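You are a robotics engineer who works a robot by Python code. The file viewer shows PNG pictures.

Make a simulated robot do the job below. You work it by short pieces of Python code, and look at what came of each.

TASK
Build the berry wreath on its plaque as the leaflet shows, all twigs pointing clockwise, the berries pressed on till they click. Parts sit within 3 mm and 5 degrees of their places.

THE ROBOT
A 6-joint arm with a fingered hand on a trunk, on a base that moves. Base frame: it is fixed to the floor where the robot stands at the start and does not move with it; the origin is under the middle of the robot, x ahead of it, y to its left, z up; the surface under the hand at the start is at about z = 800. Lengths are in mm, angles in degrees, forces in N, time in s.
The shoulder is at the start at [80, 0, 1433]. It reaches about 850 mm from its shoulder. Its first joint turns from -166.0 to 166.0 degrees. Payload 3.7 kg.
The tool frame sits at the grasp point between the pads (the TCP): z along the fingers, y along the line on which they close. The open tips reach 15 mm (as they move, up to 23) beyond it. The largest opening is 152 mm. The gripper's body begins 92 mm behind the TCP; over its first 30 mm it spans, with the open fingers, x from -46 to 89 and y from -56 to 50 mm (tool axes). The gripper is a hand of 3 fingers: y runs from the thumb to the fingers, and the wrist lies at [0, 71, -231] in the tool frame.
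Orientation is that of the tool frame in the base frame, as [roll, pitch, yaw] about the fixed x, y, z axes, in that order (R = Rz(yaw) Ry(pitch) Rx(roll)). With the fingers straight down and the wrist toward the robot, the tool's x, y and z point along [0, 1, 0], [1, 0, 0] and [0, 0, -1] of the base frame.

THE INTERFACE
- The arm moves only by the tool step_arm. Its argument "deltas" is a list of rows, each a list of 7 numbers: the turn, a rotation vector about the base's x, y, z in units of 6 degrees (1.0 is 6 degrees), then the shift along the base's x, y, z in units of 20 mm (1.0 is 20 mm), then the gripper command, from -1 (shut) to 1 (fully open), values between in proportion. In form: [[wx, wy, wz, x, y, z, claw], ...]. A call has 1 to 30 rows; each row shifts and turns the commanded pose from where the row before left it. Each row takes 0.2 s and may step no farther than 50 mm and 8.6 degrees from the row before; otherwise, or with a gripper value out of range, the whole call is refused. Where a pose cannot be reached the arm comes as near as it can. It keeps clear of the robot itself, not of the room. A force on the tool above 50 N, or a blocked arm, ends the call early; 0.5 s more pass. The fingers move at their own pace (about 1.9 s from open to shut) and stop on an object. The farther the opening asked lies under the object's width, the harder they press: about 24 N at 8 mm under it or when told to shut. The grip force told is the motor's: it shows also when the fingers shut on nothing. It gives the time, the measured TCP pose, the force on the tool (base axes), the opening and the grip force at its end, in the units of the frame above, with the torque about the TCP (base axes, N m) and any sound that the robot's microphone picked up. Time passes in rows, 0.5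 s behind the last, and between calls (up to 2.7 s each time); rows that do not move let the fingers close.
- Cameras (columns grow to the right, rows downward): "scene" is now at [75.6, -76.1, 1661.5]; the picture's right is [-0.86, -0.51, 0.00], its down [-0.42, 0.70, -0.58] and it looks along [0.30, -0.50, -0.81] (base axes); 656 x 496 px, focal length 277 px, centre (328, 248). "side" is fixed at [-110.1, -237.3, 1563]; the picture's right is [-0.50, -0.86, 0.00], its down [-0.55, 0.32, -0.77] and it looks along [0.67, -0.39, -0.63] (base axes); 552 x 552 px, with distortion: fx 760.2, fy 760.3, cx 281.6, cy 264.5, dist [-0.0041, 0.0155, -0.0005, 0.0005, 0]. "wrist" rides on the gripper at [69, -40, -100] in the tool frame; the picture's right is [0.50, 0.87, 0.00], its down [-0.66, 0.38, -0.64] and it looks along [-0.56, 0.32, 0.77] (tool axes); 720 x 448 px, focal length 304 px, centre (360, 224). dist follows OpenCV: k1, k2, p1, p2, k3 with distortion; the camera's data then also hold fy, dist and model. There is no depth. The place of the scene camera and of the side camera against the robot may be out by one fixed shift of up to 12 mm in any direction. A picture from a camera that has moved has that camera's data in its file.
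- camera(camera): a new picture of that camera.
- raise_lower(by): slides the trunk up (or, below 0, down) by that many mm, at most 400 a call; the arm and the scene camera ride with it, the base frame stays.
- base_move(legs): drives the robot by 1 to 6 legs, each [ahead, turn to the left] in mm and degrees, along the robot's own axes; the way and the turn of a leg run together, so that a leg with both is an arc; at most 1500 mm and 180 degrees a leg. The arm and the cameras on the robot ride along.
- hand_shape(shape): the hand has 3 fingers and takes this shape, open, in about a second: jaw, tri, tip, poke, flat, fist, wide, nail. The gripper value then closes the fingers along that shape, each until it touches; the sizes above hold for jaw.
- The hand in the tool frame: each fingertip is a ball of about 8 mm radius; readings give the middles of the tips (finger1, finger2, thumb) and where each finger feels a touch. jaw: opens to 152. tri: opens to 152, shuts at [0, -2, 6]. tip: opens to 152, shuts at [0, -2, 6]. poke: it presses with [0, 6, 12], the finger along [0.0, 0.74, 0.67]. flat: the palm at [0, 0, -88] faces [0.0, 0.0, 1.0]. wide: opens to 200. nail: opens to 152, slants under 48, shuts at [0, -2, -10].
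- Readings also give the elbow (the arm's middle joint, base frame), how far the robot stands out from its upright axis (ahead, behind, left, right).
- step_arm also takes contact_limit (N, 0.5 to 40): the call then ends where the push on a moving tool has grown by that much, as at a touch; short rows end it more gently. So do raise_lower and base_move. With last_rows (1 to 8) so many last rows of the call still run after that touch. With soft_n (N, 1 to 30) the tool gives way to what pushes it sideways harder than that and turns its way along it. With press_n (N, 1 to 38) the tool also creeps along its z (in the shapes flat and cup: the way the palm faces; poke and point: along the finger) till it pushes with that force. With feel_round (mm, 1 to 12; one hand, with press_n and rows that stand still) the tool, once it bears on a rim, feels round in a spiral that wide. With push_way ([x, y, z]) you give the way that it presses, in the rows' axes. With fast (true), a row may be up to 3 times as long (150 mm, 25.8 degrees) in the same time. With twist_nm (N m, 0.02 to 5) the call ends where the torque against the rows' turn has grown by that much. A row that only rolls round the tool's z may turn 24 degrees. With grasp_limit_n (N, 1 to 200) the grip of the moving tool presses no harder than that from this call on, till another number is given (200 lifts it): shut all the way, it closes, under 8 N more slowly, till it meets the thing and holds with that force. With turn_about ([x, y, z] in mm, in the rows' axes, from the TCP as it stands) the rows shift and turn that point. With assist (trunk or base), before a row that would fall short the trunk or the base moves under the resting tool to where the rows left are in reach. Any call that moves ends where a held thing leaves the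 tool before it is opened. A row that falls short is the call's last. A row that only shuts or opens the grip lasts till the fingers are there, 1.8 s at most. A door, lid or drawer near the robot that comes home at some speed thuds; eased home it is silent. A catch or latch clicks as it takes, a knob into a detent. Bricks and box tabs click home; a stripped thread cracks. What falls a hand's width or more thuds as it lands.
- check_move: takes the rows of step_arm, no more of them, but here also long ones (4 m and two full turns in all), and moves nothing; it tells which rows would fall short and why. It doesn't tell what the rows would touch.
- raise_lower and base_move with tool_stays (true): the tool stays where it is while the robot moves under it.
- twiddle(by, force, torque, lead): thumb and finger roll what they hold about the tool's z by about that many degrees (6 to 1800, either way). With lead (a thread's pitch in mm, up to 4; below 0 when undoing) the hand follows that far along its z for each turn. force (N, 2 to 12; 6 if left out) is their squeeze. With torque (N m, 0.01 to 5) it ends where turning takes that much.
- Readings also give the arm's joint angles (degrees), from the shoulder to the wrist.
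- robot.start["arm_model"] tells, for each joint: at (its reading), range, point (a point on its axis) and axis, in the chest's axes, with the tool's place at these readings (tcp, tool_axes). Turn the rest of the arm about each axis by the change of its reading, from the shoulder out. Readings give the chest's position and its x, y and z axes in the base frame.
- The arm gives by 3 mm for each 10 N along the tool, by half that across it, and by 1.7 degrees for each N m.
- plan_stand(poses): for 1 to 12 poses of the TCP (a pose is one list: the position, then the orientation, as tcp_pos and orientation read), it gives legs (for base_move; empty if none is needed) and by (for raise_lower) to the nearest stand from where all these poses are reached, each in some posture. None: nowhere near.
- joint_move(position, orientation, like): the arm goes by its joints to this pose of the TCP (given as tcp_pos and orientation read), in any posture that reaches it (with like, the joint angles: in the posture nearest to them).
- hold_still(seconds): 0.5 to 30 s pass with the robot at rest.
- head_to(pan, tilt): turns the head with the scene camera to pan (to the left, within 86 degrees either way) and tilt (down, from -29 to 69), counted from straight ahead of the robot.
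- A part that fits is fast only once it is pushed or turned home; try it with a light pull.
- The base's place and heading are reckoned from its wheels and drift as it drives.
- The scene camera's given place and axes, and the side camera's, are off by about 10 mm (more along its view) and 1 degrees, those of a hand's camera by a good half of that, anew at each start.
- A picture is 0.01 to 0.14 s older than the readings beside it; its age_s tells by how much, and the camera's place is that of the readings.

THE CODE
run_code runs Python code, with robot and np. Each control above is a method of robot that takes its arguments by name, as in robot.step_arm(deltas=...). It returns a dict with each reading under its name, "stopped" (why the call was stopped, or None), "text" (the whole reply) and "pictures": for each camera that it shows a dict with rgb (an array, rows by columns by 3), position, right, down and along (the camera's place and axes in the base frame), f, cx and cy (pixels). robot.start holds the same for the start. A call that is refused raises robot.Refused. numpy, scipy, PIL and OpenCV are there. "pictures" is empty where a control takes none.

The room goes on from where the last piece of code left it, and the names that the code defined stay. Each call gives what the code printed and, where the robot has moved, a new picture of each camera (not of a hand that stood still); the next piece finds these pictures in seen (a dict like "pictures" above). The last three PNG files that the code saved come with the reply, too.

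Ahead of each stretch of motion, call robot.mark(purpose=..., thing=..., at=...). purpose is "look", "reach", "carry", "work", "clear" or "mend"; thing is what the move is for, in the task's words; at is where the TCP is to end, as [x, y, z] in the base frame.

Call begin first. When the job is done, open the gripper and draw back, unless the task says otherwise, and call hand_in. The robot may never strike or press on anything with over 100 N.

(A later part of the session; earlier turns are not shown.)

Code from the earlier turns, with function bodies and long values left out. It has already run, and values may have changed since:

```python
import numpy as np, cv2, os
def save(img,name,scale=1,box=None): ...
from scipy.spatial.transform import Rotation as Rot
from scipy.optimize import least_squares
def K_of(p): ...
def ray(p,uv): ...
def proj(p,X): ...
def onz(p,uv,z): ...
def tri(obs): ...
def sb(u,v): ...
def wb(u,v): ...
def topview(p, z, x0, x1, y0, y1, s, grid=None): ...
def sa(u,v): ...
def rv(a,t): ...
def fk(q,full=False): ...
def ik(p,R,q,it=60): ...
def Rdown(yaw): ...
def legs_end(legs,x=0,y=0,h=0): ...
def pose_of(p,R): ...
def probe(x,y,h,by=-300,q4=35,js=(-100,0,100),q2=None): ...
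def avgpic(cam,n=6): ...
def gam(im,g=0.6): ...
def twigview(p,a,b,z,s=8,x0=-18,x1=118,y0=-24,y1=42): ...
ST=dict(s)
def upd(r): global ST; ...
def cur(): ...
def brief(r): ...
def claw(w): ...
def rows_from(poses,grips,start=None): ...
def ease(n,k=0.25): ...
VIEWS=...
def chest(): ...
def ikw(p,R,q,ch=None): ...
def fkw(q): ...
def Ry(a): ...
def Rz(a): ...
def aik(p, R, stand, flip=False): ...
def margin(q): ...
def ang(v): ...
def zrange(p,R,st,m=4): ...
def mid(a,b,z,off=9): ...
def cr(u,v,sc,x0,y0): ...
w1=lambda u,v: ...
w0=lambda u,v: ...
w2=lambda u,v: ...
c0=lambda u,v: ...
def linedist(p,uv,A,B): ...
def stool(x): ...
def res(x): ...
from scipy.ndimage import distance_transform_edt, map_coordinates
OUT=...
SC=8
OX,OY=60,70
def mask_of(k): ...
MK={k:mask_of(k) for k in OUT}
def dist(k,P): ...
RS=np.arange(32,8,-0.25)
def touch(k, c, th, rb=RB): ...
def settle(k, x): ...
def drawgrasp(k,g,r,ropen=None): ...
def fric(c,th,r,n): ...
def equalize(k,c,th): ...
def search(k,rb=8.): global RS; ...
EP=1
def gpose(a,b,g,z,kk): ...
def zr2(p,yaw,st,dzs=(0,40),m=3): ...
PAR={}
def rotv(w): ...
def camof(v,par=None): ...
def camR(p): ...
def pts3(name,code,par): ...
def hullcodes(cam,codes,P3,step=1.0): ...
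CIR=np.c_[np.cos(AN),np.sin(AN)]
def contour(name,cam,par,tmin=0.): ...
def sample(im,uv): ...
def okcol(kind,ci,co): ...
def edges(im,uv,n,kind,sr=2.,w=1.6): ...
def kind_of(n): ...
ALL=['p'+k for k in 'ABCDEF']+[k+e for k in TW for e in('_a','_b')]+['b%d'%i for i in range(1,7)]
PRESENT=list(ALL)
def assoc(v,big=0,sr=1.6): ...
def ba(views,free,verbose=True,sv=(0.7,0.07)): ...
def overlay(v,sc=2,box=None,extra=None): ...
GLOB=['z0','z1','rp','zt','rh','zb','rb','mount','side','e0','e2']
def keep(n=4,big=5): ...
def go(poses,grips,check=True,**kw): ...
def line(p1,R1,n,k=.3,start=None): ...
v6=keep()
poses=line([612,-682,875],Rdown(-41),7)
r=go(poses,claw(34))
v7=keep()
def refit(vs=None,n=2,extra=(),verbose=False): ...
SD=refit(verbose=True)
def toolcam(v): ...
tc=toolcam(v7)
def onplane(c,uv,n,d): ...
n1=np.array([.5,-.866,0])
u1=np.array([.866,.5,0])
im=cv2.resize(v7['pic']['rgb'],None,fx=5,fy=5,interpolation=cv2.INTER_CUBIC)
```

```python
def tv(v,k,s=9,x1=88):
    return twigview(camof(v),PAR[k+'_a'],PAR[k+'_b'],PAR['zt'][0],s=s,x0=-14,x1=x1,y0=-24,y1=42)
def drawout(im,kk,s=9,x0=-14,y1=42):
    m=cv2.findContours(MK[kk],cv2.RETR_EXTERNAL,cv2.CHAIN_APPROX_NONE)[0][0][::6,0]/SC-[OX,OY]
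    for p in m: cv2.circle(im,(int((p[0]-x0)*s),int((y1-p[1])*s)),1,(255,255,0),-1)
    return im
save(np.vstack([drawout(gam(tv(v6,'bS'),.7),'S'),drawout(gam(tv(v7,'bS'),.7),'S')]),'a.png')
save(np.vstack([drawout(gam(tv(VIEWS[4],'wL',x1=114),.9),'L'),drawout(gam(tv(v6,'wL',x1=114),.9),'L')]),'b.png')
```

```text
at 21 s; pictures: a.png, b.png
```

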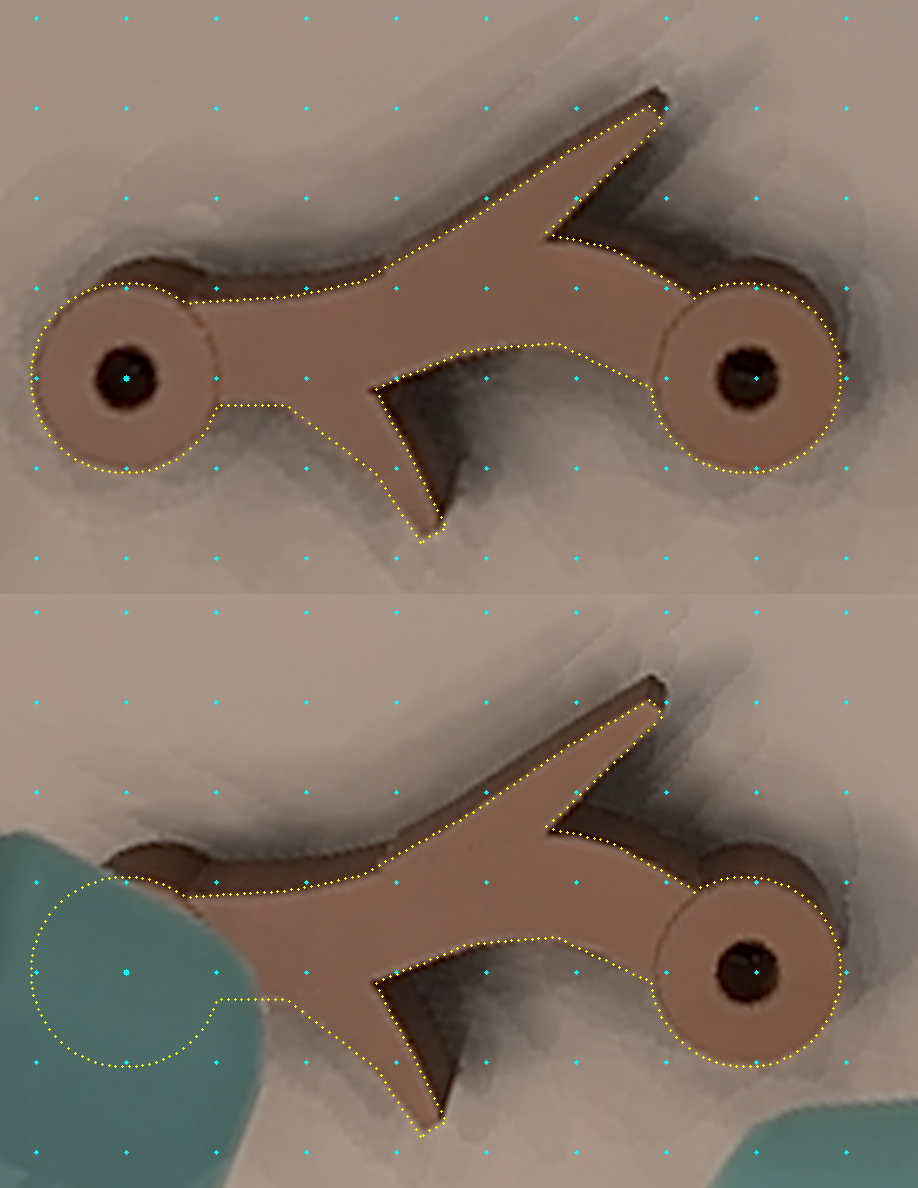

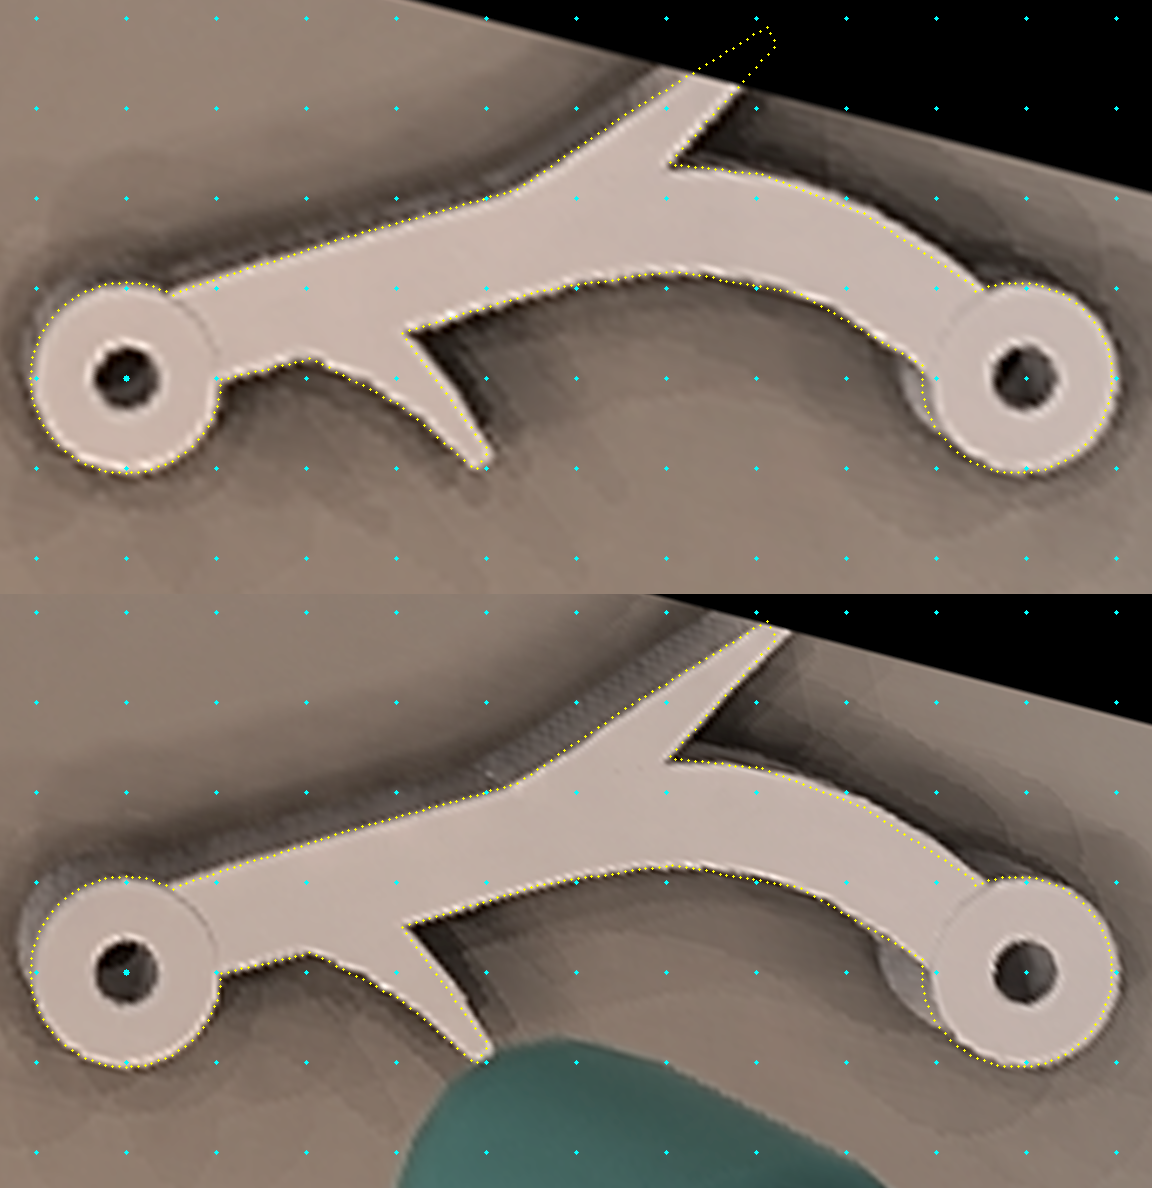

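```python
OUT['L']=(99.8,OUT['L'][1]);OUT['M']=(85.,OUT['M'][1]);OUT['S']=(69.,OUT['S'][1])
MK={k:mask_of(k) for k in OUT};DT={k:distance_transform_edt(1-m)/SC for k,m in MK.items()}
def pegclear(k,c,th,r):
    best=99
    for j in range(3):
        a=np.radians(th+120*j);u=np.array([np.cos(a),np.sin(a)])
        for pg in ((0,0),(OUT[k][0],0)):
            w=np.array(pg)-c;t=np.clip(w@u,r,r+40);best=min(best,np.linalg.norm(w-t*u)-3-9.5)
    return best
def fine(k,xs,ths,ro,yr=(-8,26)):
    global RS
    out=[]
    for x in xs:
        for th in ths:
            RS=np.arange(ro,8,-.2);G=np.c_[np.full(int((yr[1]-yr[0])*4),x),np.arange(*yr,.25)]
            r,n=touch(k,G,th);sp=np.ptp(r,axis=1)+100*((r.max(1)>ro-1)|(r.min(1)<10));i=sp.argmin()
            if sp[i]>1.3: continue
            A=np.radians(th+120*np.arange(3));U=np.c_[np.cos(A),np.sin(A)]
            cl=min((dist(k,G[i]+(ro+t)*U)-w).min() for t,w in ((0,8),(5,7.8),(10,6.8)))
            a,Pc=fric(G[i],th,r[i],n[i]);out.append((x,G[i,1],th,r[i].mean(),sp[i],cl,a,pegclear(k,G[i],th,r[i].mean()),*n[i]))
    return np.array(out)
print('x y th r spread clear fric pegclear normals')
print(fine('S',np.arange(46,57,1.),np.arange(6,30,2),25,(6,20)))
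print(fine('S',np.arange(17,32,1.),np.arange(90,120,2),25,(-8,8)))
```

```text
x y th r spread clear fric pegclear normals
[[ 46.    12.5   22.    17.27   0.2   -1.57   9.31   7.72  27.04 -22.13  14.17]
 [ 46.    12.5   24.    17.47   0.8   -0.53  38.85   8.33 -61.25 -25.46  10.98]
 [ 47.    12.5   20.    17.33   0.8   -1.62  16.56   6.79  42.1  -19.76  15.63]
 [ 47.    13.25  24.    17.4    0.6    0.44  41.78   8.72 -69.   -24.87  12.23]
 [ 47.    13.    26.    18.     1.     1.49  53.35   9.19 -75.57 -27.86   7.62]
 [ 48.    13.25  16.    17.93   0.8   -2.63  46.96   6.08  85.32 -11.34  20.2 ]
 [ 48.    12.75  18.    17.33   1.2   -1.66  26.54   6.16  56.3  -17.34  16.67]
 [ 48.    13.75  26.    18.07   0.2    2.49  67.87   9.69 -71.08 -25.99 -19.26]
 [ 48.    13.25  28.    18.53   0.8    2.98  71.59   9.78 -73.   -29.15 -22.24]
 [ 49.    13.5   16.    17.87   0.8   -1.6   47.12   6.14  84.19 -10.13  18.05]
 [ 49.    12.75  18.    18.07   1.    -0.66  42.71   6.05  78.28 -11.72  17.64]
 [ 49.    14.    28.    18.67   1.     3.75  72.48   8.67 -72.97 -27.64 -24.57]
 [ 50.    13.5   16.    18.2    0.4   -0.61  42.79   6.08  77.13 -11.71  19.17]
 [ 50.    13.    18.    18.     1.2    0.34  28.71   6.16  76.57 -13.79  -0.16]
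 [ 51.    14.    14.    18.8    0.6   -0.47  41.55   6.05  72.88 -10.18  20.26]
 [ 51.    13.5   16.    18.53   0.4    0.38  29.14   6.11  76.25 -10.57  -4.73]
 [ 52.    13.75  14.    19.13   0.4    0.45  30.76   5.95  73.46  -8.37  -7.87]
 [ 52.    13.25  16.    19.07   1.     1.35  25.73   6.05  68.84 -10.18 -11.13]
 [ 53.    14.25  12.    19.53   0.6    0.19  33.18   6.07  67.52  -5.65  -5.12]
 [ 53.    13.75  14.    19.4    0.4    1.43  25.88   6.16  68.76  -9.57 -10.1 ]
 [ 54.    14.25  10.    20.07   1.    -0.09  33.86   5.86  62.29  -3.87  -3.06]
 [ 54.    14.    12.    19.87   0.4    1.21  28.32   6.16  64.81  -7.76  -8.57]
 [ 54.    13.5   14.    19.8    1.     2.39  25.83   6.27  63.91  -9.63 -10.58]
 [ 55.    14.5    8.    20.47   0.8   -0.4   36.85   5.95  61.93  -1.6   -1.51]
 [ 55.    14.    10.    20.33   0.2    0.94  30.29   6.04  61.48  -5.64  -6.55]
 [ 55.    13.5   12.    20.33   1.     2.32  26.06   6.18  59.65  -8.06  -8.47]
 [ 56.    14.5    6.    20.93   0.6   -0.6   36.14   5.93  58.05   0.36  -0.61]
 [ 56.    14.     8.    20.8    0.4    0.69  31.97   6.02  58.91  -3.52  -4.55]
 [ 56.    13.75  10.    20.67   1.     1.97  27.66   6.33  58.62  -5.16  -6.16]]
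[[ 19.    -2.5  108.    20.6    0.8    1.14  53.52   0.34 -15.57  59.44  38.62]
 [ 19.    -2.25 110.    20.     0.4    0.2   51.66  -1.6  -15.68  58.77  33.  ]
 [ 20.    -3.25 104.    21.13   1.     2.12  58.4    4.13  -9.52  61.07  42.57]
 [ 20.    -2.75 106.    20.6    0.4    1.34  57.49   2.02 -14.6   62.32  43.52]
 [ 20.    -2.5  108.    20.     0.4    0.3   57.57   0.13 -12.6   62.2   38.55]
 [ 20.    -2.   110.    19.47   0.8   -0.79  31.86  -2.02 -14.99  62.23  -1.72]
 [ 21.    -4.   100.    21.93   1.     1.57  62.07   6.08  -3.97  63.05  46.58]
 [ 21.    -3.75 102.    21.13   0.6    2.01  61.64   5.9   -8.43  66.32  44.6 ]
 [ 21.    -3.25 104.    20.53   0.4    1.88  59.38   3.85 -11.03  64.94  42.61]
 [ 21.    -2.75 106.    19.93   1.     0.56  61.72   1.78  -9.72  65.77  44.18]
 [ 21.    -1.5  110.    19.53   0.4   -1.91  10.67  -2.69 -18.53  66.46 -74.11]
 [ 22.    -5.    96.    22.73   0.8    1.2   60.78   6.21   6.17  66.25  40.1 ]
 [ 22.    -4.5   98.    22.     0.4    1.42  67.74   6.14   4.91  67.37  48.5 ]
 [ 22.    -4.   100.    21.2    0.4    1.65  65.86   6.04   1.01  68.56  46.58]
 [ 22.    -3.5  102.    20.53   1.     1.89  64.53   5.35  -5.34  68.69  44.58]
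 [ 22.    -1.25 110.    19.4    1.    -2.88   8.19  -3.11 -13.67  71.52 -75.96]
 [ 23.    -5.75  92.    23.6    0.6    0.5   59.89   6.    10.16  66.6   27.88]
 [ 23.    -5.25  94.    23.07   0.4    0.75  63.31   6.06  10.04  67.93  35.93]
 [ 23.    -4.75  96.    22.27   0.8    1.02  66.07   6.02   6.04  69.58  46.39]
 [ 24.    -0.75 108.    18.73   0.2   -4.     8.47  -2.41  -7.79  82.34 -72.21]]
at 21 s; pictures: none, as the robot has not moved
```

```python
def mount_est():
    ms=[];Rs=[]
    for v in VIEWS:
        if v['kind']!='wrist': continue
        par=dict(PAR);par.pop('e%d'%v['ep'],None);c=camof(v,par)
        ms.append(v['R'].T@(c['position']-v['p']));Rs.append(v['R'].T@camR(c).T)
    return np.mean(ms,0),Rot.from_matrix(np.array(Rs)).mean().as_matrix()
def toolpose(v):
    m,Rm=mount_est();c=camof(v);R=camR(c).T@Rm.T;return c['position']-R@m,R
def eul(R): return Rot.from_matrix(R).as_euler('xyz',degrees=True)
def go(poses,grips,check=True,start=None,**kw):
    if np.isscalar(grips): grips=[grips]*len(poses)
    rows=rows_from(poses,grips,start)
    A=np.array(rows);assert len(rows)<=30 and np.linalg.norm(A[:,3:6],axis=1).max()<=2.5,'too long'
    if check:
        t=robot.check_move(deltas=rows)['text']
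        if not t.startswith('every row'):
            print('CHECK:',t);raise RuntimeError('not moved')
    r=upd(robot.step_arm(deltas=rows,**kw));brief(r);return r
print(mount_est()[0]);tp=toolpose(v7);print(tp[0],eul(tp[1]))
gS=(53.2,13.6,15)
pg,yw=gpose(PAR['bS_a'],PAR['bS_b'],gS,837,0);print(pg,yw)
robot.mark(purpose='reach',thing='short brown twig',at=[float(pg[0]),float(pg[1]),820])
r=go(line(pg,Rdown(yw),5,start=tp),claw(34),start=tp)
v8=keep();SD=refit();tp=toolpose(v8);print(tp[0],eul(tp[1]),gpose(PAR['bS_a'],PAR['bS_b'],gS,837,0),PAR['zt'],list(v8['obs']))
def showgrasp(k,tp,tips):
    a,b=PAR[k+'_a'],PAR[k+'_b'];u=(b-a)/np.linalg.norm(b-a);n=np.array([-u[1],u[0]]);out=[]
    for t_ in tips:
        w=(tp[0]+tp[1]@np.array(t_))[:2]-a;out.append([w@u,w@n])
    out=np.array(out);print('tips in twig frame',out.round(1).tolist(),'clear',dist(k[1],out)-8)
showgrasp('bS',tp,ST['fingertips'])
save(v8['pic']['rgb'],'a.png',2)
```

```text
[ 68.29 -38.67 -99.24]
[ 611.53 -682.56  875.05] [179.82  -0.01 -40.68]
[ 618.21 -688.58  837.  ] -40.502107901562454
{'stopped': None, 'time_s': 22.8, 'tcp_pos': [615.8, -688.3, 837.0], 'orientation': [-179.8, 0.3, -40.9], 'wrist_force': [0.1, -0.1, 1.1], 'moment': [0.01, 0.02, 0.01], 'grip_width': 33.2, 'grasp_force': 0.1, 'fingertips': [[20.7, 12.2, -10.2], [-21.9, 12.4, -10.4], [-0.2, -26.5, -10.1]], 'joint angles': [-28.8, 42.1, 0.0, 52.1, 40.3, -92.4, 93.9]}
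   joints allow a turn about the tool's z of: [70.0, -30.0] | chest position: [140.7, -340.7, 1313.0]
[ 617.87 -688.12  836.91] [-179.75    0.27  -40.73] (array([ 618.34, -688.48,  837.  ]), np.float64(-40.48110562078409)) [826.03] ['bS_a', 'bM_a', 'bL_a', 'bL_b', 'wS_a', 'wS_b', 'b3', 'b4']
tips in twig frame [[76.2, 19.1], [46.0, -11.1], [34.1, 31.8]] clear [1.77 3.81 6.14]
at 23 s; pictures: scene, wrist, side, a.png
```

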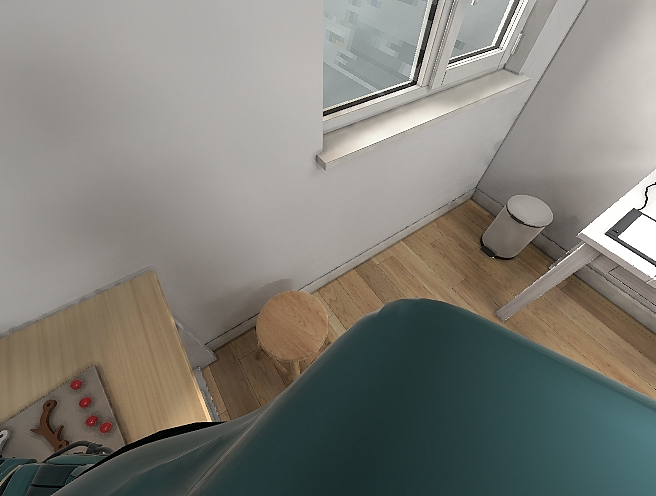

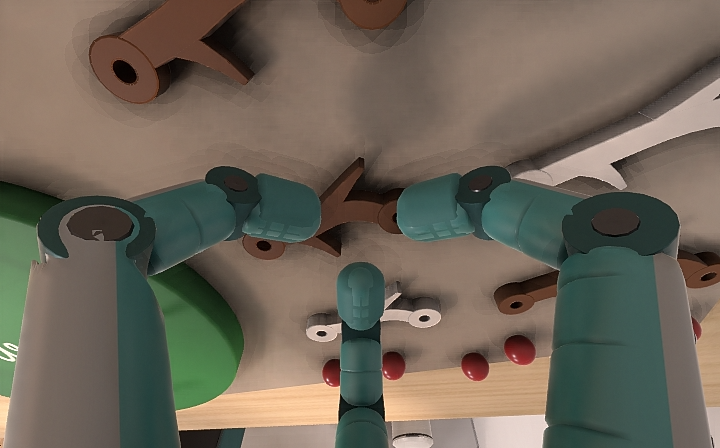

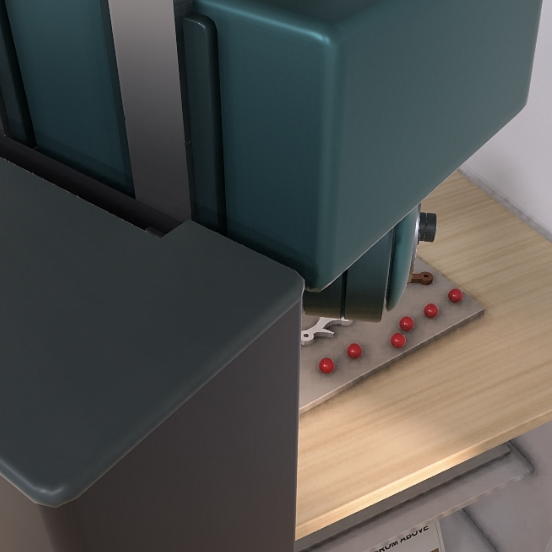

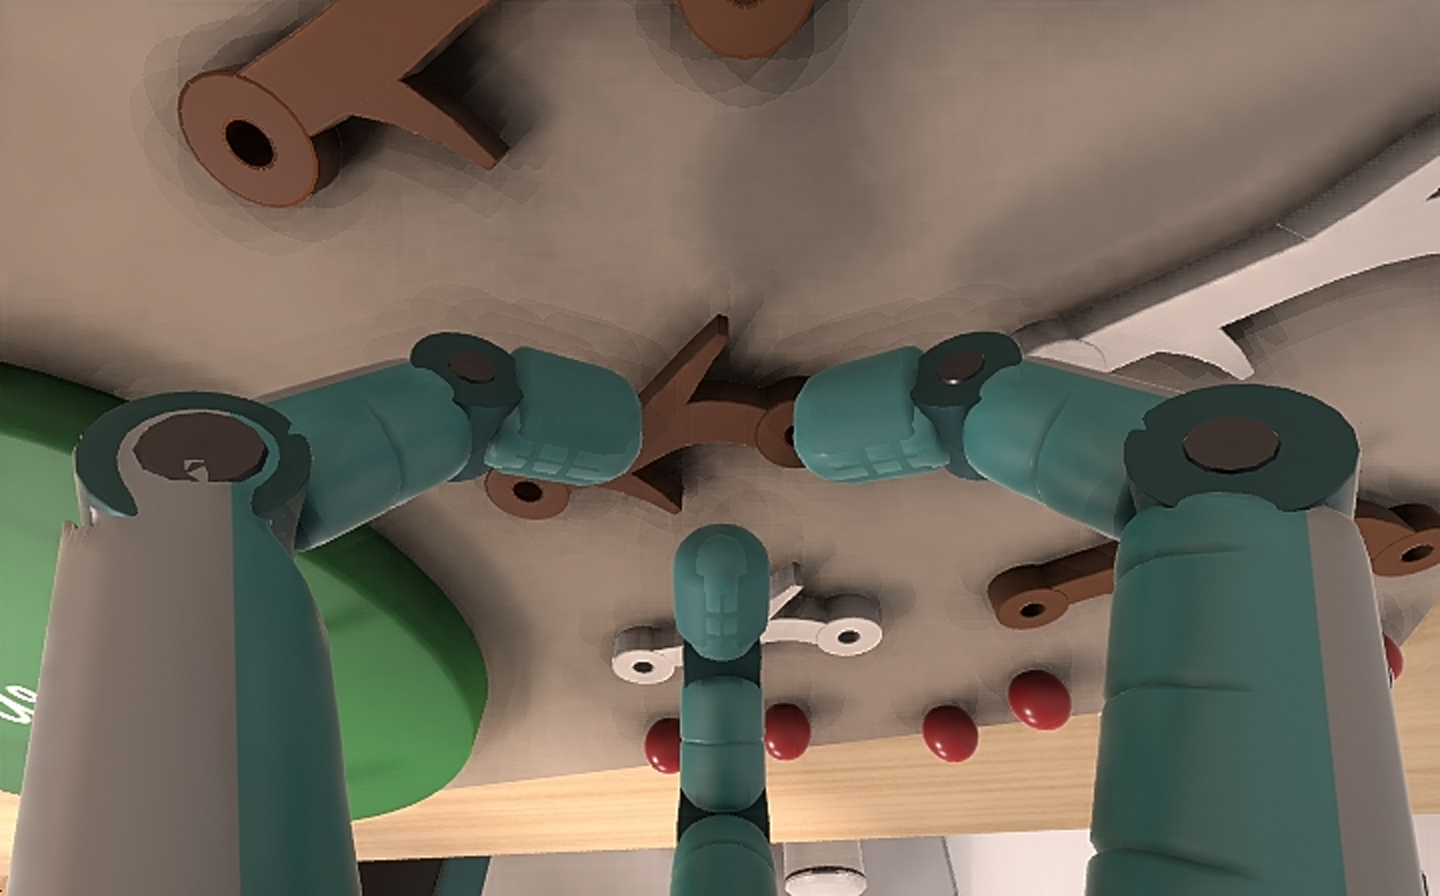

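```python
gS=(53.4,14.2,15)
pg,yw=gpose(PAR['bS_a'],PAR['bS_b'],gS,832,0)
poses=[(pg,Rdown(yw))]+[(np.r_[pg[:2],z],Rdown(yw)) for z in (828,825,822,820,818,816,814,812)]
r=go(poses,claw(34),start=tp,contact_limit=3);print(r['text'])
v9=keep();SD=refit();tp=toolpose(v9);print(tp[0],eul(tp[1]),PAR['zt'],list(v9['obs']))
showgrasp('bS',tp,ST['fingertips'])
save(gam(v9['pic']['rgb'],.7),'a.png',5,(210,130,510,360))
```

```text
{'stopped': None, 'time_s': 24.9, 'tcp_pos': [618.0, -688.4, 813.3], 'orientation': [179.8, -0.3, -40.9], 'wrist_force': [0.2, -0.7, -0.1], 'moment': [0.02, -0.02, 0.01], 'grip_width': 33.2, 'grasp_force': 0.0, 'fingertips': [[20.7, 12.2, -10.2], [-21.9, 12.4, -10.4], [-0.2, -26.5, -10.1]], 'joint angles': [-29.1, 42.6, 0.0, 45.7, 39.8, -87.4, 90.0]}
   joints allow a turn about the tool's z of: [70.0, -20.0] | chest position: [140.6, -340.6, 1313.0]
time_s: 24.9
tcp_pos: [618.0, -688.4, 813.3]
orientation: [179.8, -0.3, -40.9]
wrist_force: [0.2, -0.7, -0.1]
moment: [0.02, -0.02, 0.01]
grip_width: 33.2
grasp_force: 0.0
shape: nail
fingertips: [[20.7, 12.2, -10.2], [-21.9, 12.4, -10.4], [-0.2, -26.5, -10.1]]
joint angles: [-29.1, 42.6, 0.0, 45.7, 39.8, -87.4, 90.0]
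elbow: [369.1, -574.3, 1087.7]
joints allow a turn about the tool's z of: [70.0, -20.0]
trunk travel left (down, up): [-673.0, 167.0]
robot x, y, heading: [144.1, -342.8, -68.1]
stands out: [587.0, 268.0, 409.0, 304.0]
chest position: [140.6, -340.6, 1313.0]
chest axes: [[0.3719, -0.9283, 0.0], [0.9283, 0.3719, -0.0001], [0.0001, 0.0, 1.0]]
head pan, tilt: [-59.0, 54.4]
[ 618.94 -688.45  812.33] [179.83  -0.33 -40.78] [825.78] ['bS_a', 'bS_b', 'bM_a', 'bL_a', 'wS_a', 'wS_b', 'b3', 'b4']
tips in twig frame [[76.7, 20.1], [46.6, -10.0], [34.6, 32.9]] clear [2.87 4.71 6.66]
at 25 s; pictures: scene, wrist, side, a.png
```

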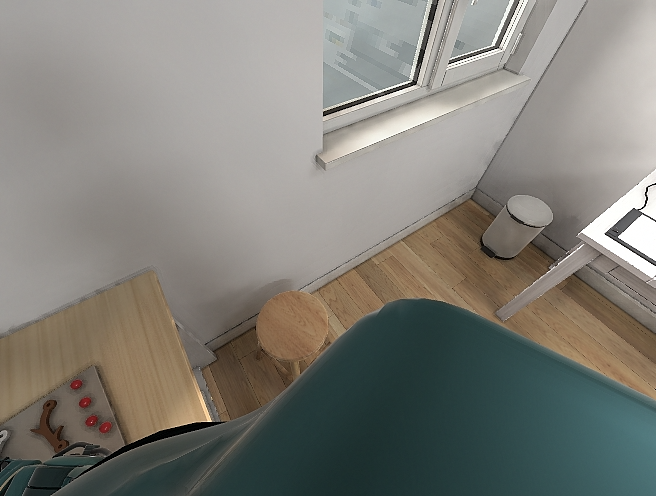

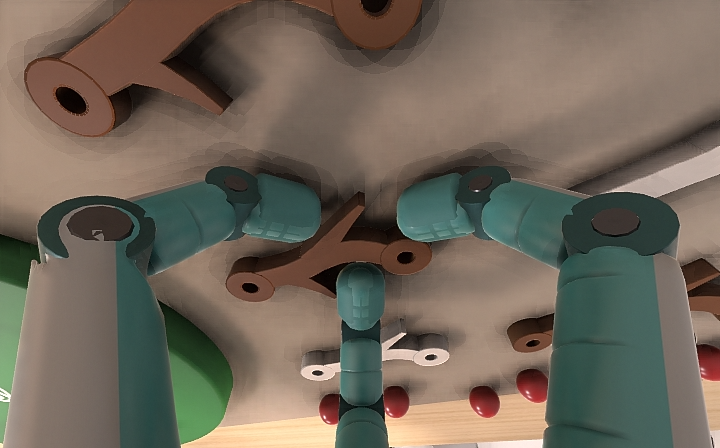

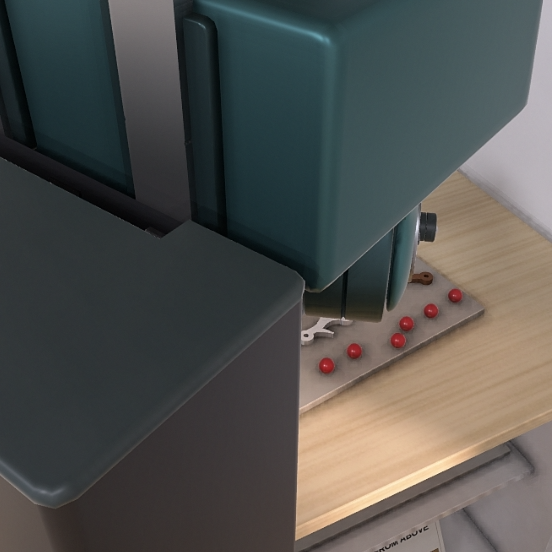

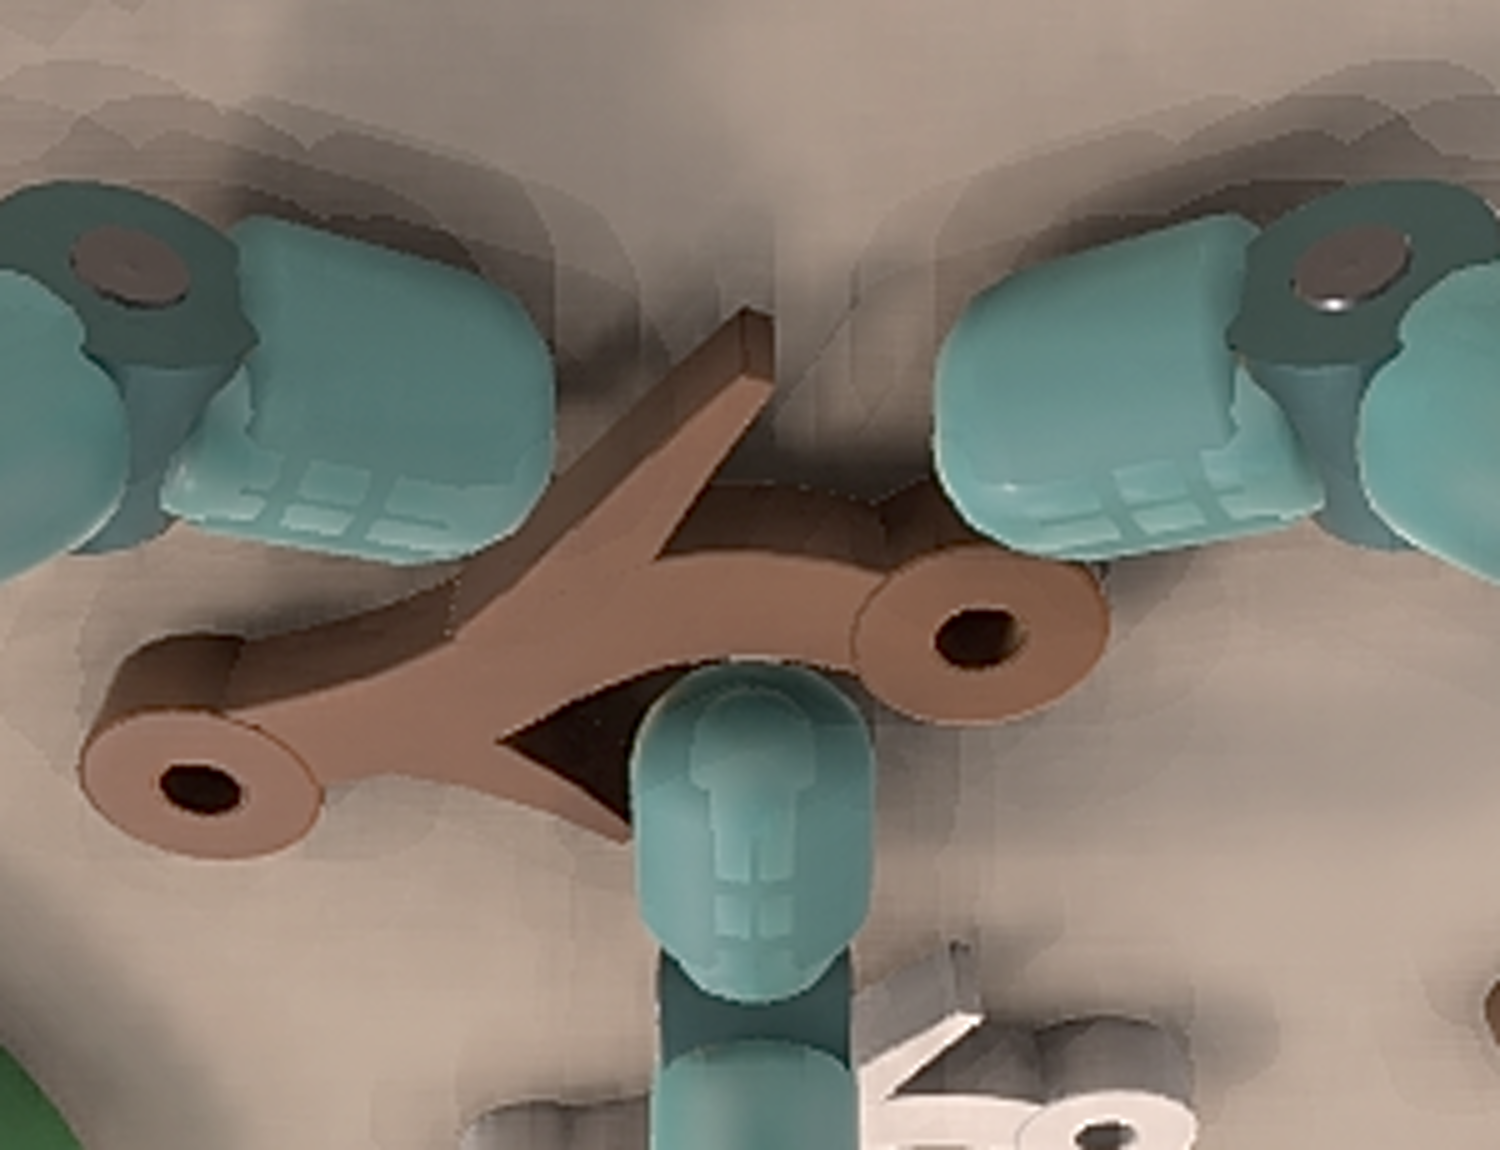

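```python
r=upd(robot.step_arm(deltas=[[0,0,0,0,0,0,claw(34)]]*5,press_n=3));print(r['text'])
v10=keep();SD=refit();tp=toolpose(v10);print(tp[0],eul(tp[1]),PAR['zt'],list(v10['obs']))
showgrasp('bS',tp,ST['fingertips'])
```

```text
time_s: 26.0
tcp_pos: [617.9, -688.4, 810.8]
orientation: [179.8, -0.4, -40.8]
wrist_force: [-0.3, 0.0, 2.6]
mean force: [-0.61, -0.14, 1.66]
moment: [0.0, 0.11, -0.02]
grip_width: 33.6
grasp_force: 0.0
shape: nail
fingertips: [[20.7, 12.2, -10.2], [-21.9, 12.4, -10.4], [-0.1, -24.4, -9.4]]
touch: [[20.2, 12.5, -1.2], [-21.4, 11.5, -2.6], [-0.9, -24.5, -1.4]]
joint angles: [-29.1, 42.8, 0.0, 44.9, 39.8, -86.9, 89.6]
elbow: [369.3, -576.3, 1085.5]
joints allow a turn about the tool's z of: [70.0, -20.0]
trunk travel left (down, up): [-673.0, 167.0]
robot x, y, heading: [144.1, -342.8, -68.1]
stands out: [587.0, 268.0, 410.0, 304.0]
chest position: [140.4, -340.4, 1313.0]
chest axes: [[0.3719, -0.9283, 0.0002], [0.9283, 0.3719, 0.0001], [-0.0001, 0.0001, 1.0]]
head pan, tilt: [-59.0, 54.4]
[ 618.93 -688.42  810.32] [179.81  -0.33 -40.76] [825.88] ['bS_a', 'bS_b', 'bM_a', 'bL_a', 'wS_a', 'wS_b', 'b3']
tips in twig frame [[76.7, 20.1], [46.6, -10.0], [36.2, 31.4]] clear [2.91 4.74 4.61]
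at 26 s; pictures: scene, wrist, side
```

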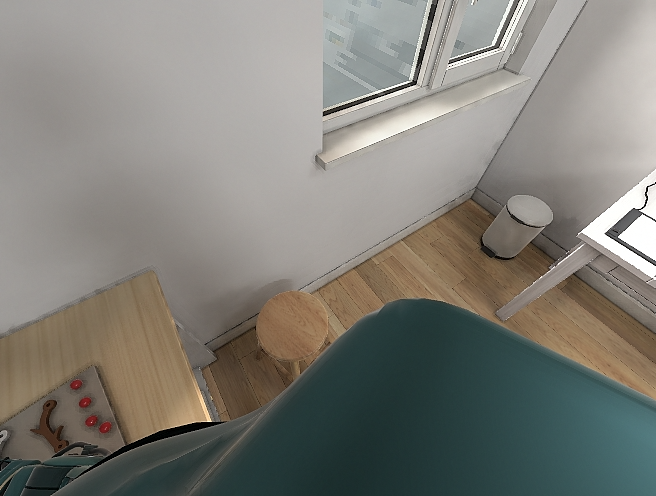

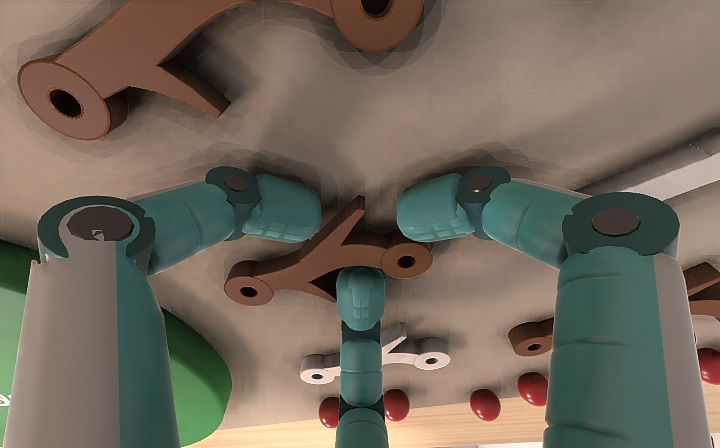

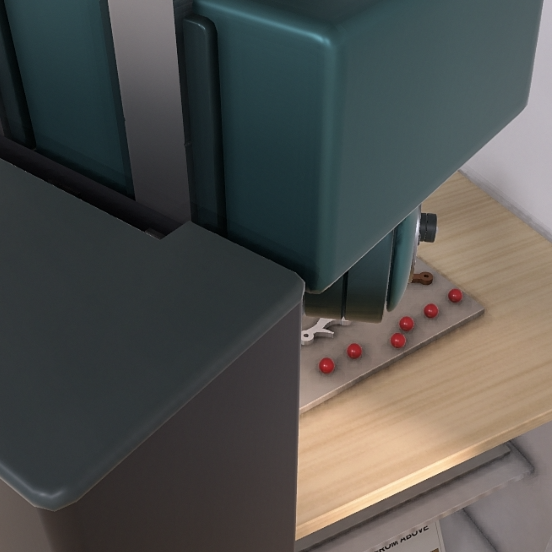

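```python
v10['names']=list(v10['names'])
robot.mark(purpose='reach',thing='short brown twig',at=[619,-688,810])
r=upd(robot.step_arm(deltas=[[0,0,0,0,0,0,-1]]*4,press_n=3,grasp_limit_n=6));print(r['text'])
PRESENT=[k for k in PRESENT if not k.startswith('bS')]
v11=keep()
save(gam(v11['pic']['rgb'],.7),'a.png',5,(210,130,510,360))
```

```text
time_s: 27.5
tcp_pos: [619.2, -689.2, 809.3]
orientation: [179.8, -0.6, -40.8]
wrist_force: [-0.1, 0.1, 4.3]
mean force: [-0.04, -0.22, 3.27]
moment: [0.01, 0.0, -0.04]
grip_width: 19.4
grasp_force: 6.1
shape: nail
fingertips: [[10.0, 6.6, -10.1], [-17.5, 10.0, -10.3], [-0.5, -20.2, -9.9]]
touch: [[8.0, 6.3, -3.9], [-13.3, 8.8, -6.4], [0.1, -20.6, -2.8]]
joint angles: [-29.1, 43.0, 0.0, 44.4, 39.8, -86.5, 89.3]
elbow: [369.3, -576.3, 1085.5]
joints allow a turn about the tool's z of: [70.0, -20.0]
trunk travel left (down, up): [-673.0, 167.0]
robot x, y, heading: [144.1, -342.8, -68.1]
stands out: [588.0, 268.0, 409.0, 304.0]
chest position: [140.2, -340.5, 1313.0]
chest axes: [[0.3718, -0.9283, 0.0002], [0.9283, 0.3718, 0.0002], [-0.0003, 0.0001, 1.0]]
head pan, tilt: [-59.0, 54.4]
at 28 s; pictures: scene, wrist, side, a.png
```

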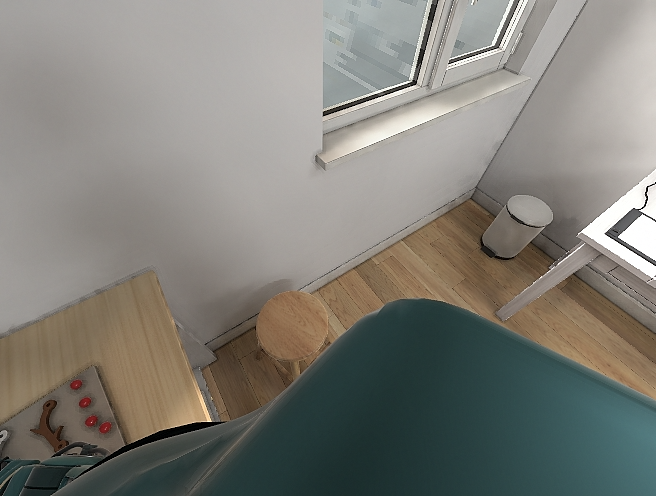

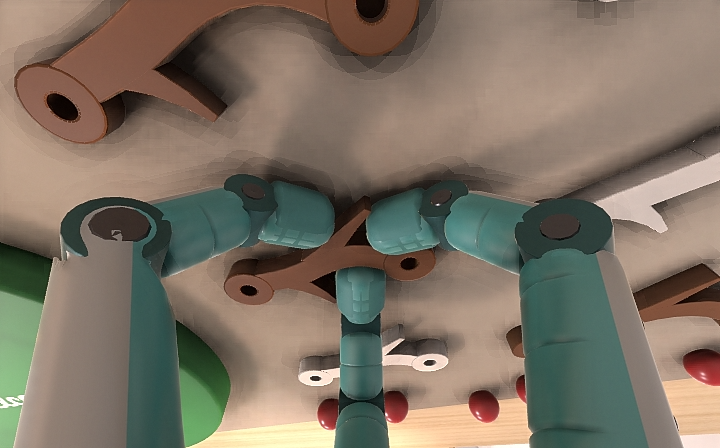

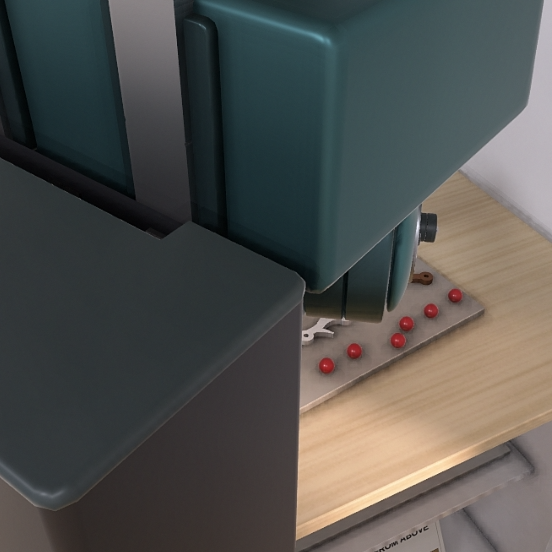

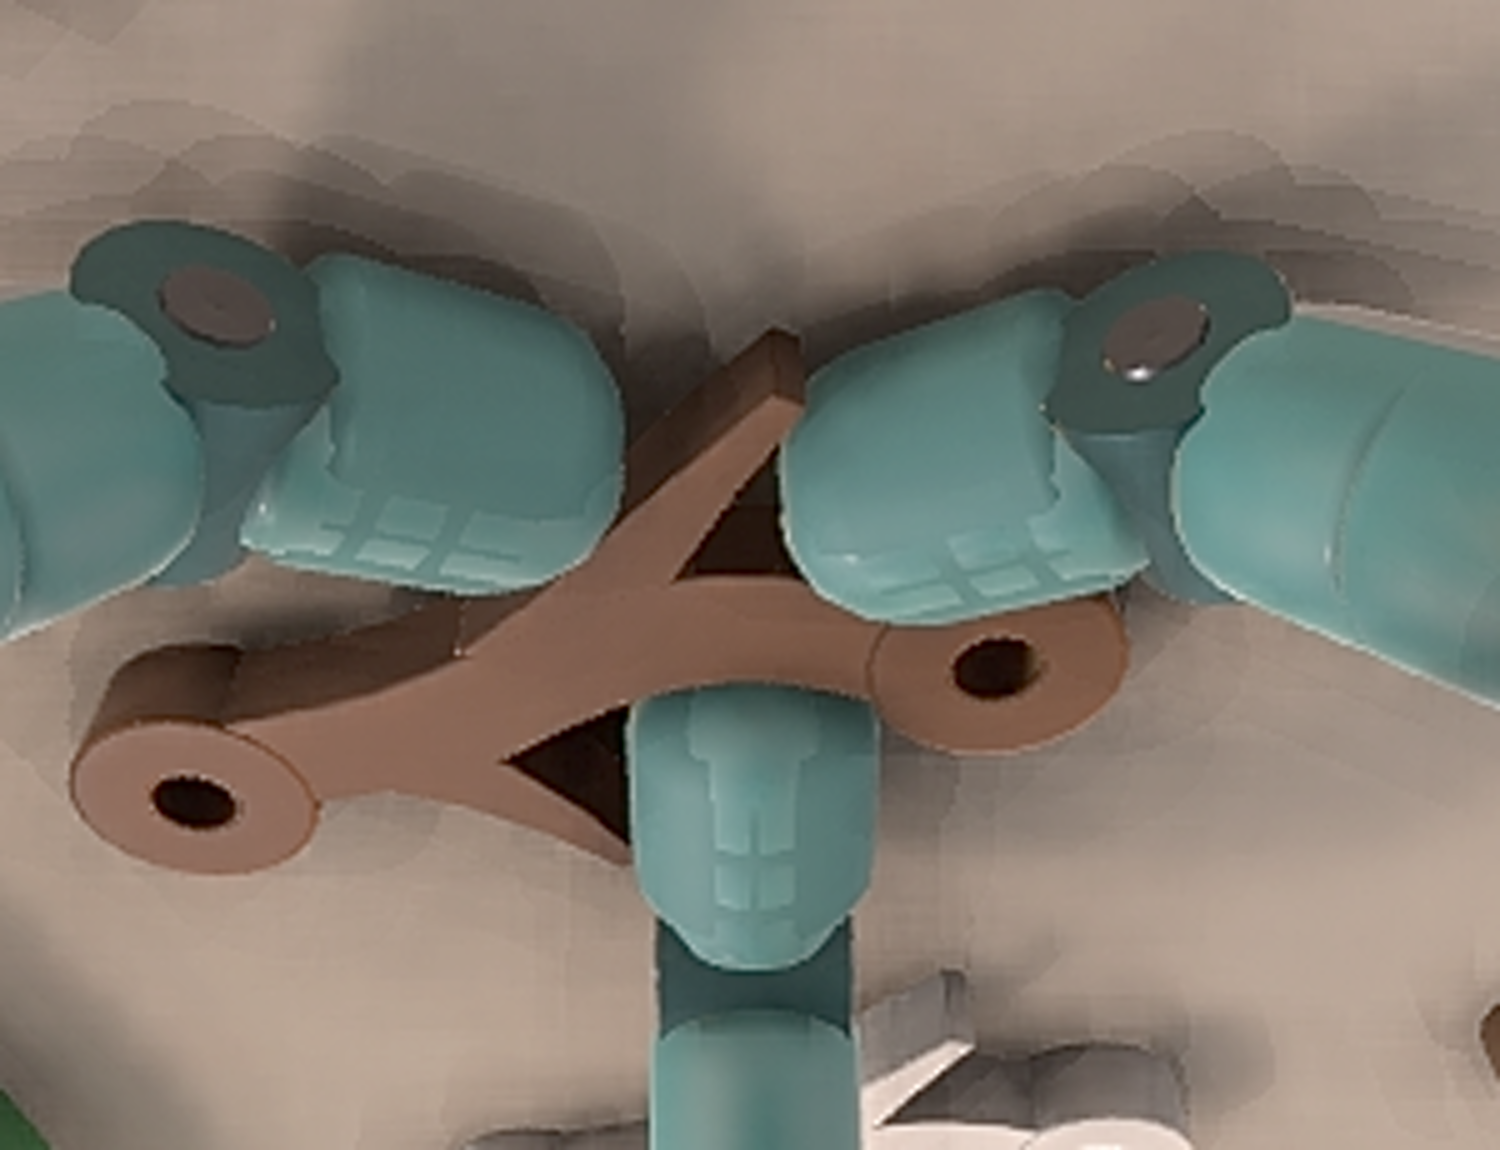

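```python
from scipy.ndimage import gaussian_filter1d
def outline_pts(kk,step=1.2):
    m=cv2.findContours(MK[kk],cv2.RETR_EXTERNAL,cv2.CHAIN_APPROX_NONE)[0][0][:,0]/SC-[OX,OY]
    m=gaussian_filter1d(m,4,axis=0,mode='wrap');t=np.roll(m,-5,0)-np.roll(m,5,0);t/=np.linalg.norm(t,axis=1)[:,None]
    curv=np.linalg.norm(np.roll(t,-8,0)-np.roll(t,8,0),axis=1);n=np.c_[t[:,1],-t[:,0]]
    if np.mean(dist(kk,m+n))<.5: n=-n
    i=np.arange(0,len(m),int(step*SC));i=i[curv[i]<.45];m,n=m[i],n[i]
    L=OUT[kk][0];hp=[np.array(c)+3.5*CIR[::2] for c in ((0,0),(L,0))]
    return np.vstack([m]+hp),np.vstack([n,-CIR[::2],-CIR[::2]]),np.r_[np.zeros(len(m)),np.ones(48)]>0
def twig_edges(cam,im,M,N,Rt,t,col,sr=2.):
    P3=np.c_[M,np.zeros(len(M))]@Rt.T+t;Tg=np.c_[-N[:,1],N[:,0],np.zeros(len(M))]@Rt.T
    uv=proj(cam,P3);d=proj(cam,P3+.2*Tg)-uv;d/=np.linalg.norm(d,axis=1)[:,None];n=np.c_[d[:,1],-d[:,0]]
    n*=np.sign(((proj(cam,P3+.2*np.c_[N,np.zeros(len(M))]@Rt.T)-uv)*n).sum(1))[:,None]
    ts=np.arange(-sr-1.6,sr+1.61,.2);prof=sample(im,uv[:,None]+ts[None,:,None]*n[:,None]);ci=prof[:,:3].mean(1)
    R,G,B=ci.T;ok=(R>1.25*G)&(G>B)&(R>45) if col=='b' else (R>G*.97)&(R<1.25*G)&(B>.72*R)&(R>105)
    f=np.linalg.norm(prof-ci[:,None],axis=2);k=8;Mm=len(ts)-2*k
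    g=f[:,k+3:Mm+k+3]-f[:,k-3:Mm+k-3];j=(g*(g>=.55*g.max(1)[:,None])*np.exp(-.5*(ts[k:-k]/(sr*1.2))**2)).argmax(1);off=np.zeros(len(M))
    for i in range(len(M)):
        gr=np.clip(np.diff(f[i,j[i]+k-5:j[i]+k+6]),0,None)**2+1e-9;off[i]=(gr*(ts[j[i]+k-5:j[i]+k+5]+.1)).sum()/gr.sum()
    co=prof[np.arange(len(M)),j+2*k];teal=(co[:,1]>co[:,0]*1.08)&(co[:,2]>co[:,1]*.78)
    H,W_=im.shape[:2];x=uv+off[:,None]*n
    ok&=(g.max(1)>9)&~teal&(x[:,0]>5)&(x[:,0]<W_-6)&(x[:,1]>5)&(x[:,1]<H-6)
    return x,n,ok
def twig_world(k):
    a,b=PAR[k+'_a'],PAR[k+'_b'];return Rz(ang(b-a)),np.r_[(a+b)/2-(b-a)/np.linalg.norm(b-a)*OUT[k[1]][0]/2,PAR['zt']]
MOD={}
def learn(k,views):
    M,N,h=outline_pts(k[1]);Rt,t=twig_world(k);acc=[[] for _ in M]
    for v in views:
        cam=camof(v);x,n,ok=twig_edges(cam,v['imf'],M,N,Rt,t,k[0],2.)
        for i in np.nonzero(ok&~h)[0]: acc[i].append(((Rt.T@(onz(cam,x[i],t[2])-t))[:2]-M[i])@N[i])
    off=np.array([np.median(a) if a else np.nan for a in acc]);off[h]=0;good=np.abs(off)<1.0
    MOD[k]=((M+N*np.nan_to_num(off)[:,None])[good],N[good],h[good]);return good.mean()
def fit_twig(k,v,Rt,t,srs=(5,3,2,1.5),cam=None,prior=(4.,3.)):
    # pose (Rt,t) in the frame of cam (default: the tool frame)
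    cam=handcam(v) if cam is None else cam;M,N,h=MOD[k];M3=np.c_[M,np.zeros(len(M))];c=np.array([OUT[k[1]][0]/2,8,0]);R00,c00=Rt,Rt@c+t;x=np.zeros(6)
    pose=lambda x:(R00@rotv(np.radians(x[3:])),c00+R00@x[:3]-R00@rotv(np.radians(x[3:]))@c)
    for sr in srs:
        Rt,t=pose(x);xo,n,ok=twig_edges(cam,v['imf'],M,N,Rt,t,k[0],sr)
        def res(x):
            R_,t_=pose(x);return np.r_[((proj(cam,M3[ok]@R_.T+t_)-xo[ok])*n[ok]).sum(1)/.3,x[2]/prior[1],x[3:5]/prior[0]]
        s_=least_squares(res,x,loss='cauchy',f_scale=max(1,sr/1.5));x=s_.x
    Rt,t=pose(x);v['tw']=(xo[ok],proj(cam,M3@Rt.T+t))
    print('twig fit: n',ok.sum(),'holes',(ok&h)[-48:].reshape(2,24).sum(1),'med res px %.2f'%(np.median(np.abs(s_.fun))*.3),'change',x)
    return Rt,t
def handcam(v):
    m,Rm=mount_est();q=dict(v['pic']);q.update(position=m,right=Rm[:,0],down=Rm[:,1],along=Rm[:,2]);return q
def showtw(v,box=(200,120,520,380),sc=4,extra=None,g=.7):
    im=gam(cv2.resize(v['pic']['rgb'],None,fx=sc,fy=sc,interpolation=cv2.INTER_CUBIC),g);f=lambda p:tuple(int(a) for a in np.round(((p+.5)*sc-.5)*16))
    if 'tw' in v:
        for p in v['tw'][1]: cv2.circle(im,f(p),16,(0,255,255),-1,cv2.LINE_AA,4)
        for p in v['tw'][0]: cv2.circle(im,f(p),12,(255,0,255),-1,cv2.LINE_AA,4)
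    for name,(code,xo,n) in v['obs'].items():
        for p in xo: cv2.circle(im,f(p),12,(255,0,0),-1,cv2.LINE_AA,4)
    if extra is not None:
        for p in proj(camof(v),extra):
            if np.abs(p).max()<3000: cv2.circle(im,f(p),14,(255,255,0),-1,cv2.LINE_AA,4)
    return im[box[1]*sc:box[3]*sc,box[0]*sc:box[2]*sc]
SD=refit()
print(learn('bS',[v6,v7,v8,v9,v10]))
Rt,t=twig_world('bS')
for v in (v9,v10,v11): R1,t1=fit_twig('bS',v,Rt,t,cam=camof(v))
M=MOD['bS'][0];save(showtw(v10,sc=5,box=(210,150,460,330),extra=np.c_[M,np.full(len(M),-8.)]@Rt.T+t),'a.png')
save(showtw(v11,sc=5,box=(210,150,460,330)),'b.png')
```

```text
1.0
twig fit: n 243 holes [24 24] med res px 0.09 change [ 0.06  0.06  0.04  0.06  0.05 -0.03]
twig fit: n 240 holes [24 24] med res px 0.10 change [ 0.    0.09  0.05  0.09  0.02 -0.  ]
twig fit: n 210 holes [24 24] med res px 0.14 change [ 2.42  0.81  0.02 -0.11  0.06 -2.01]
at 28 s; pictures: a.png, b.png
```

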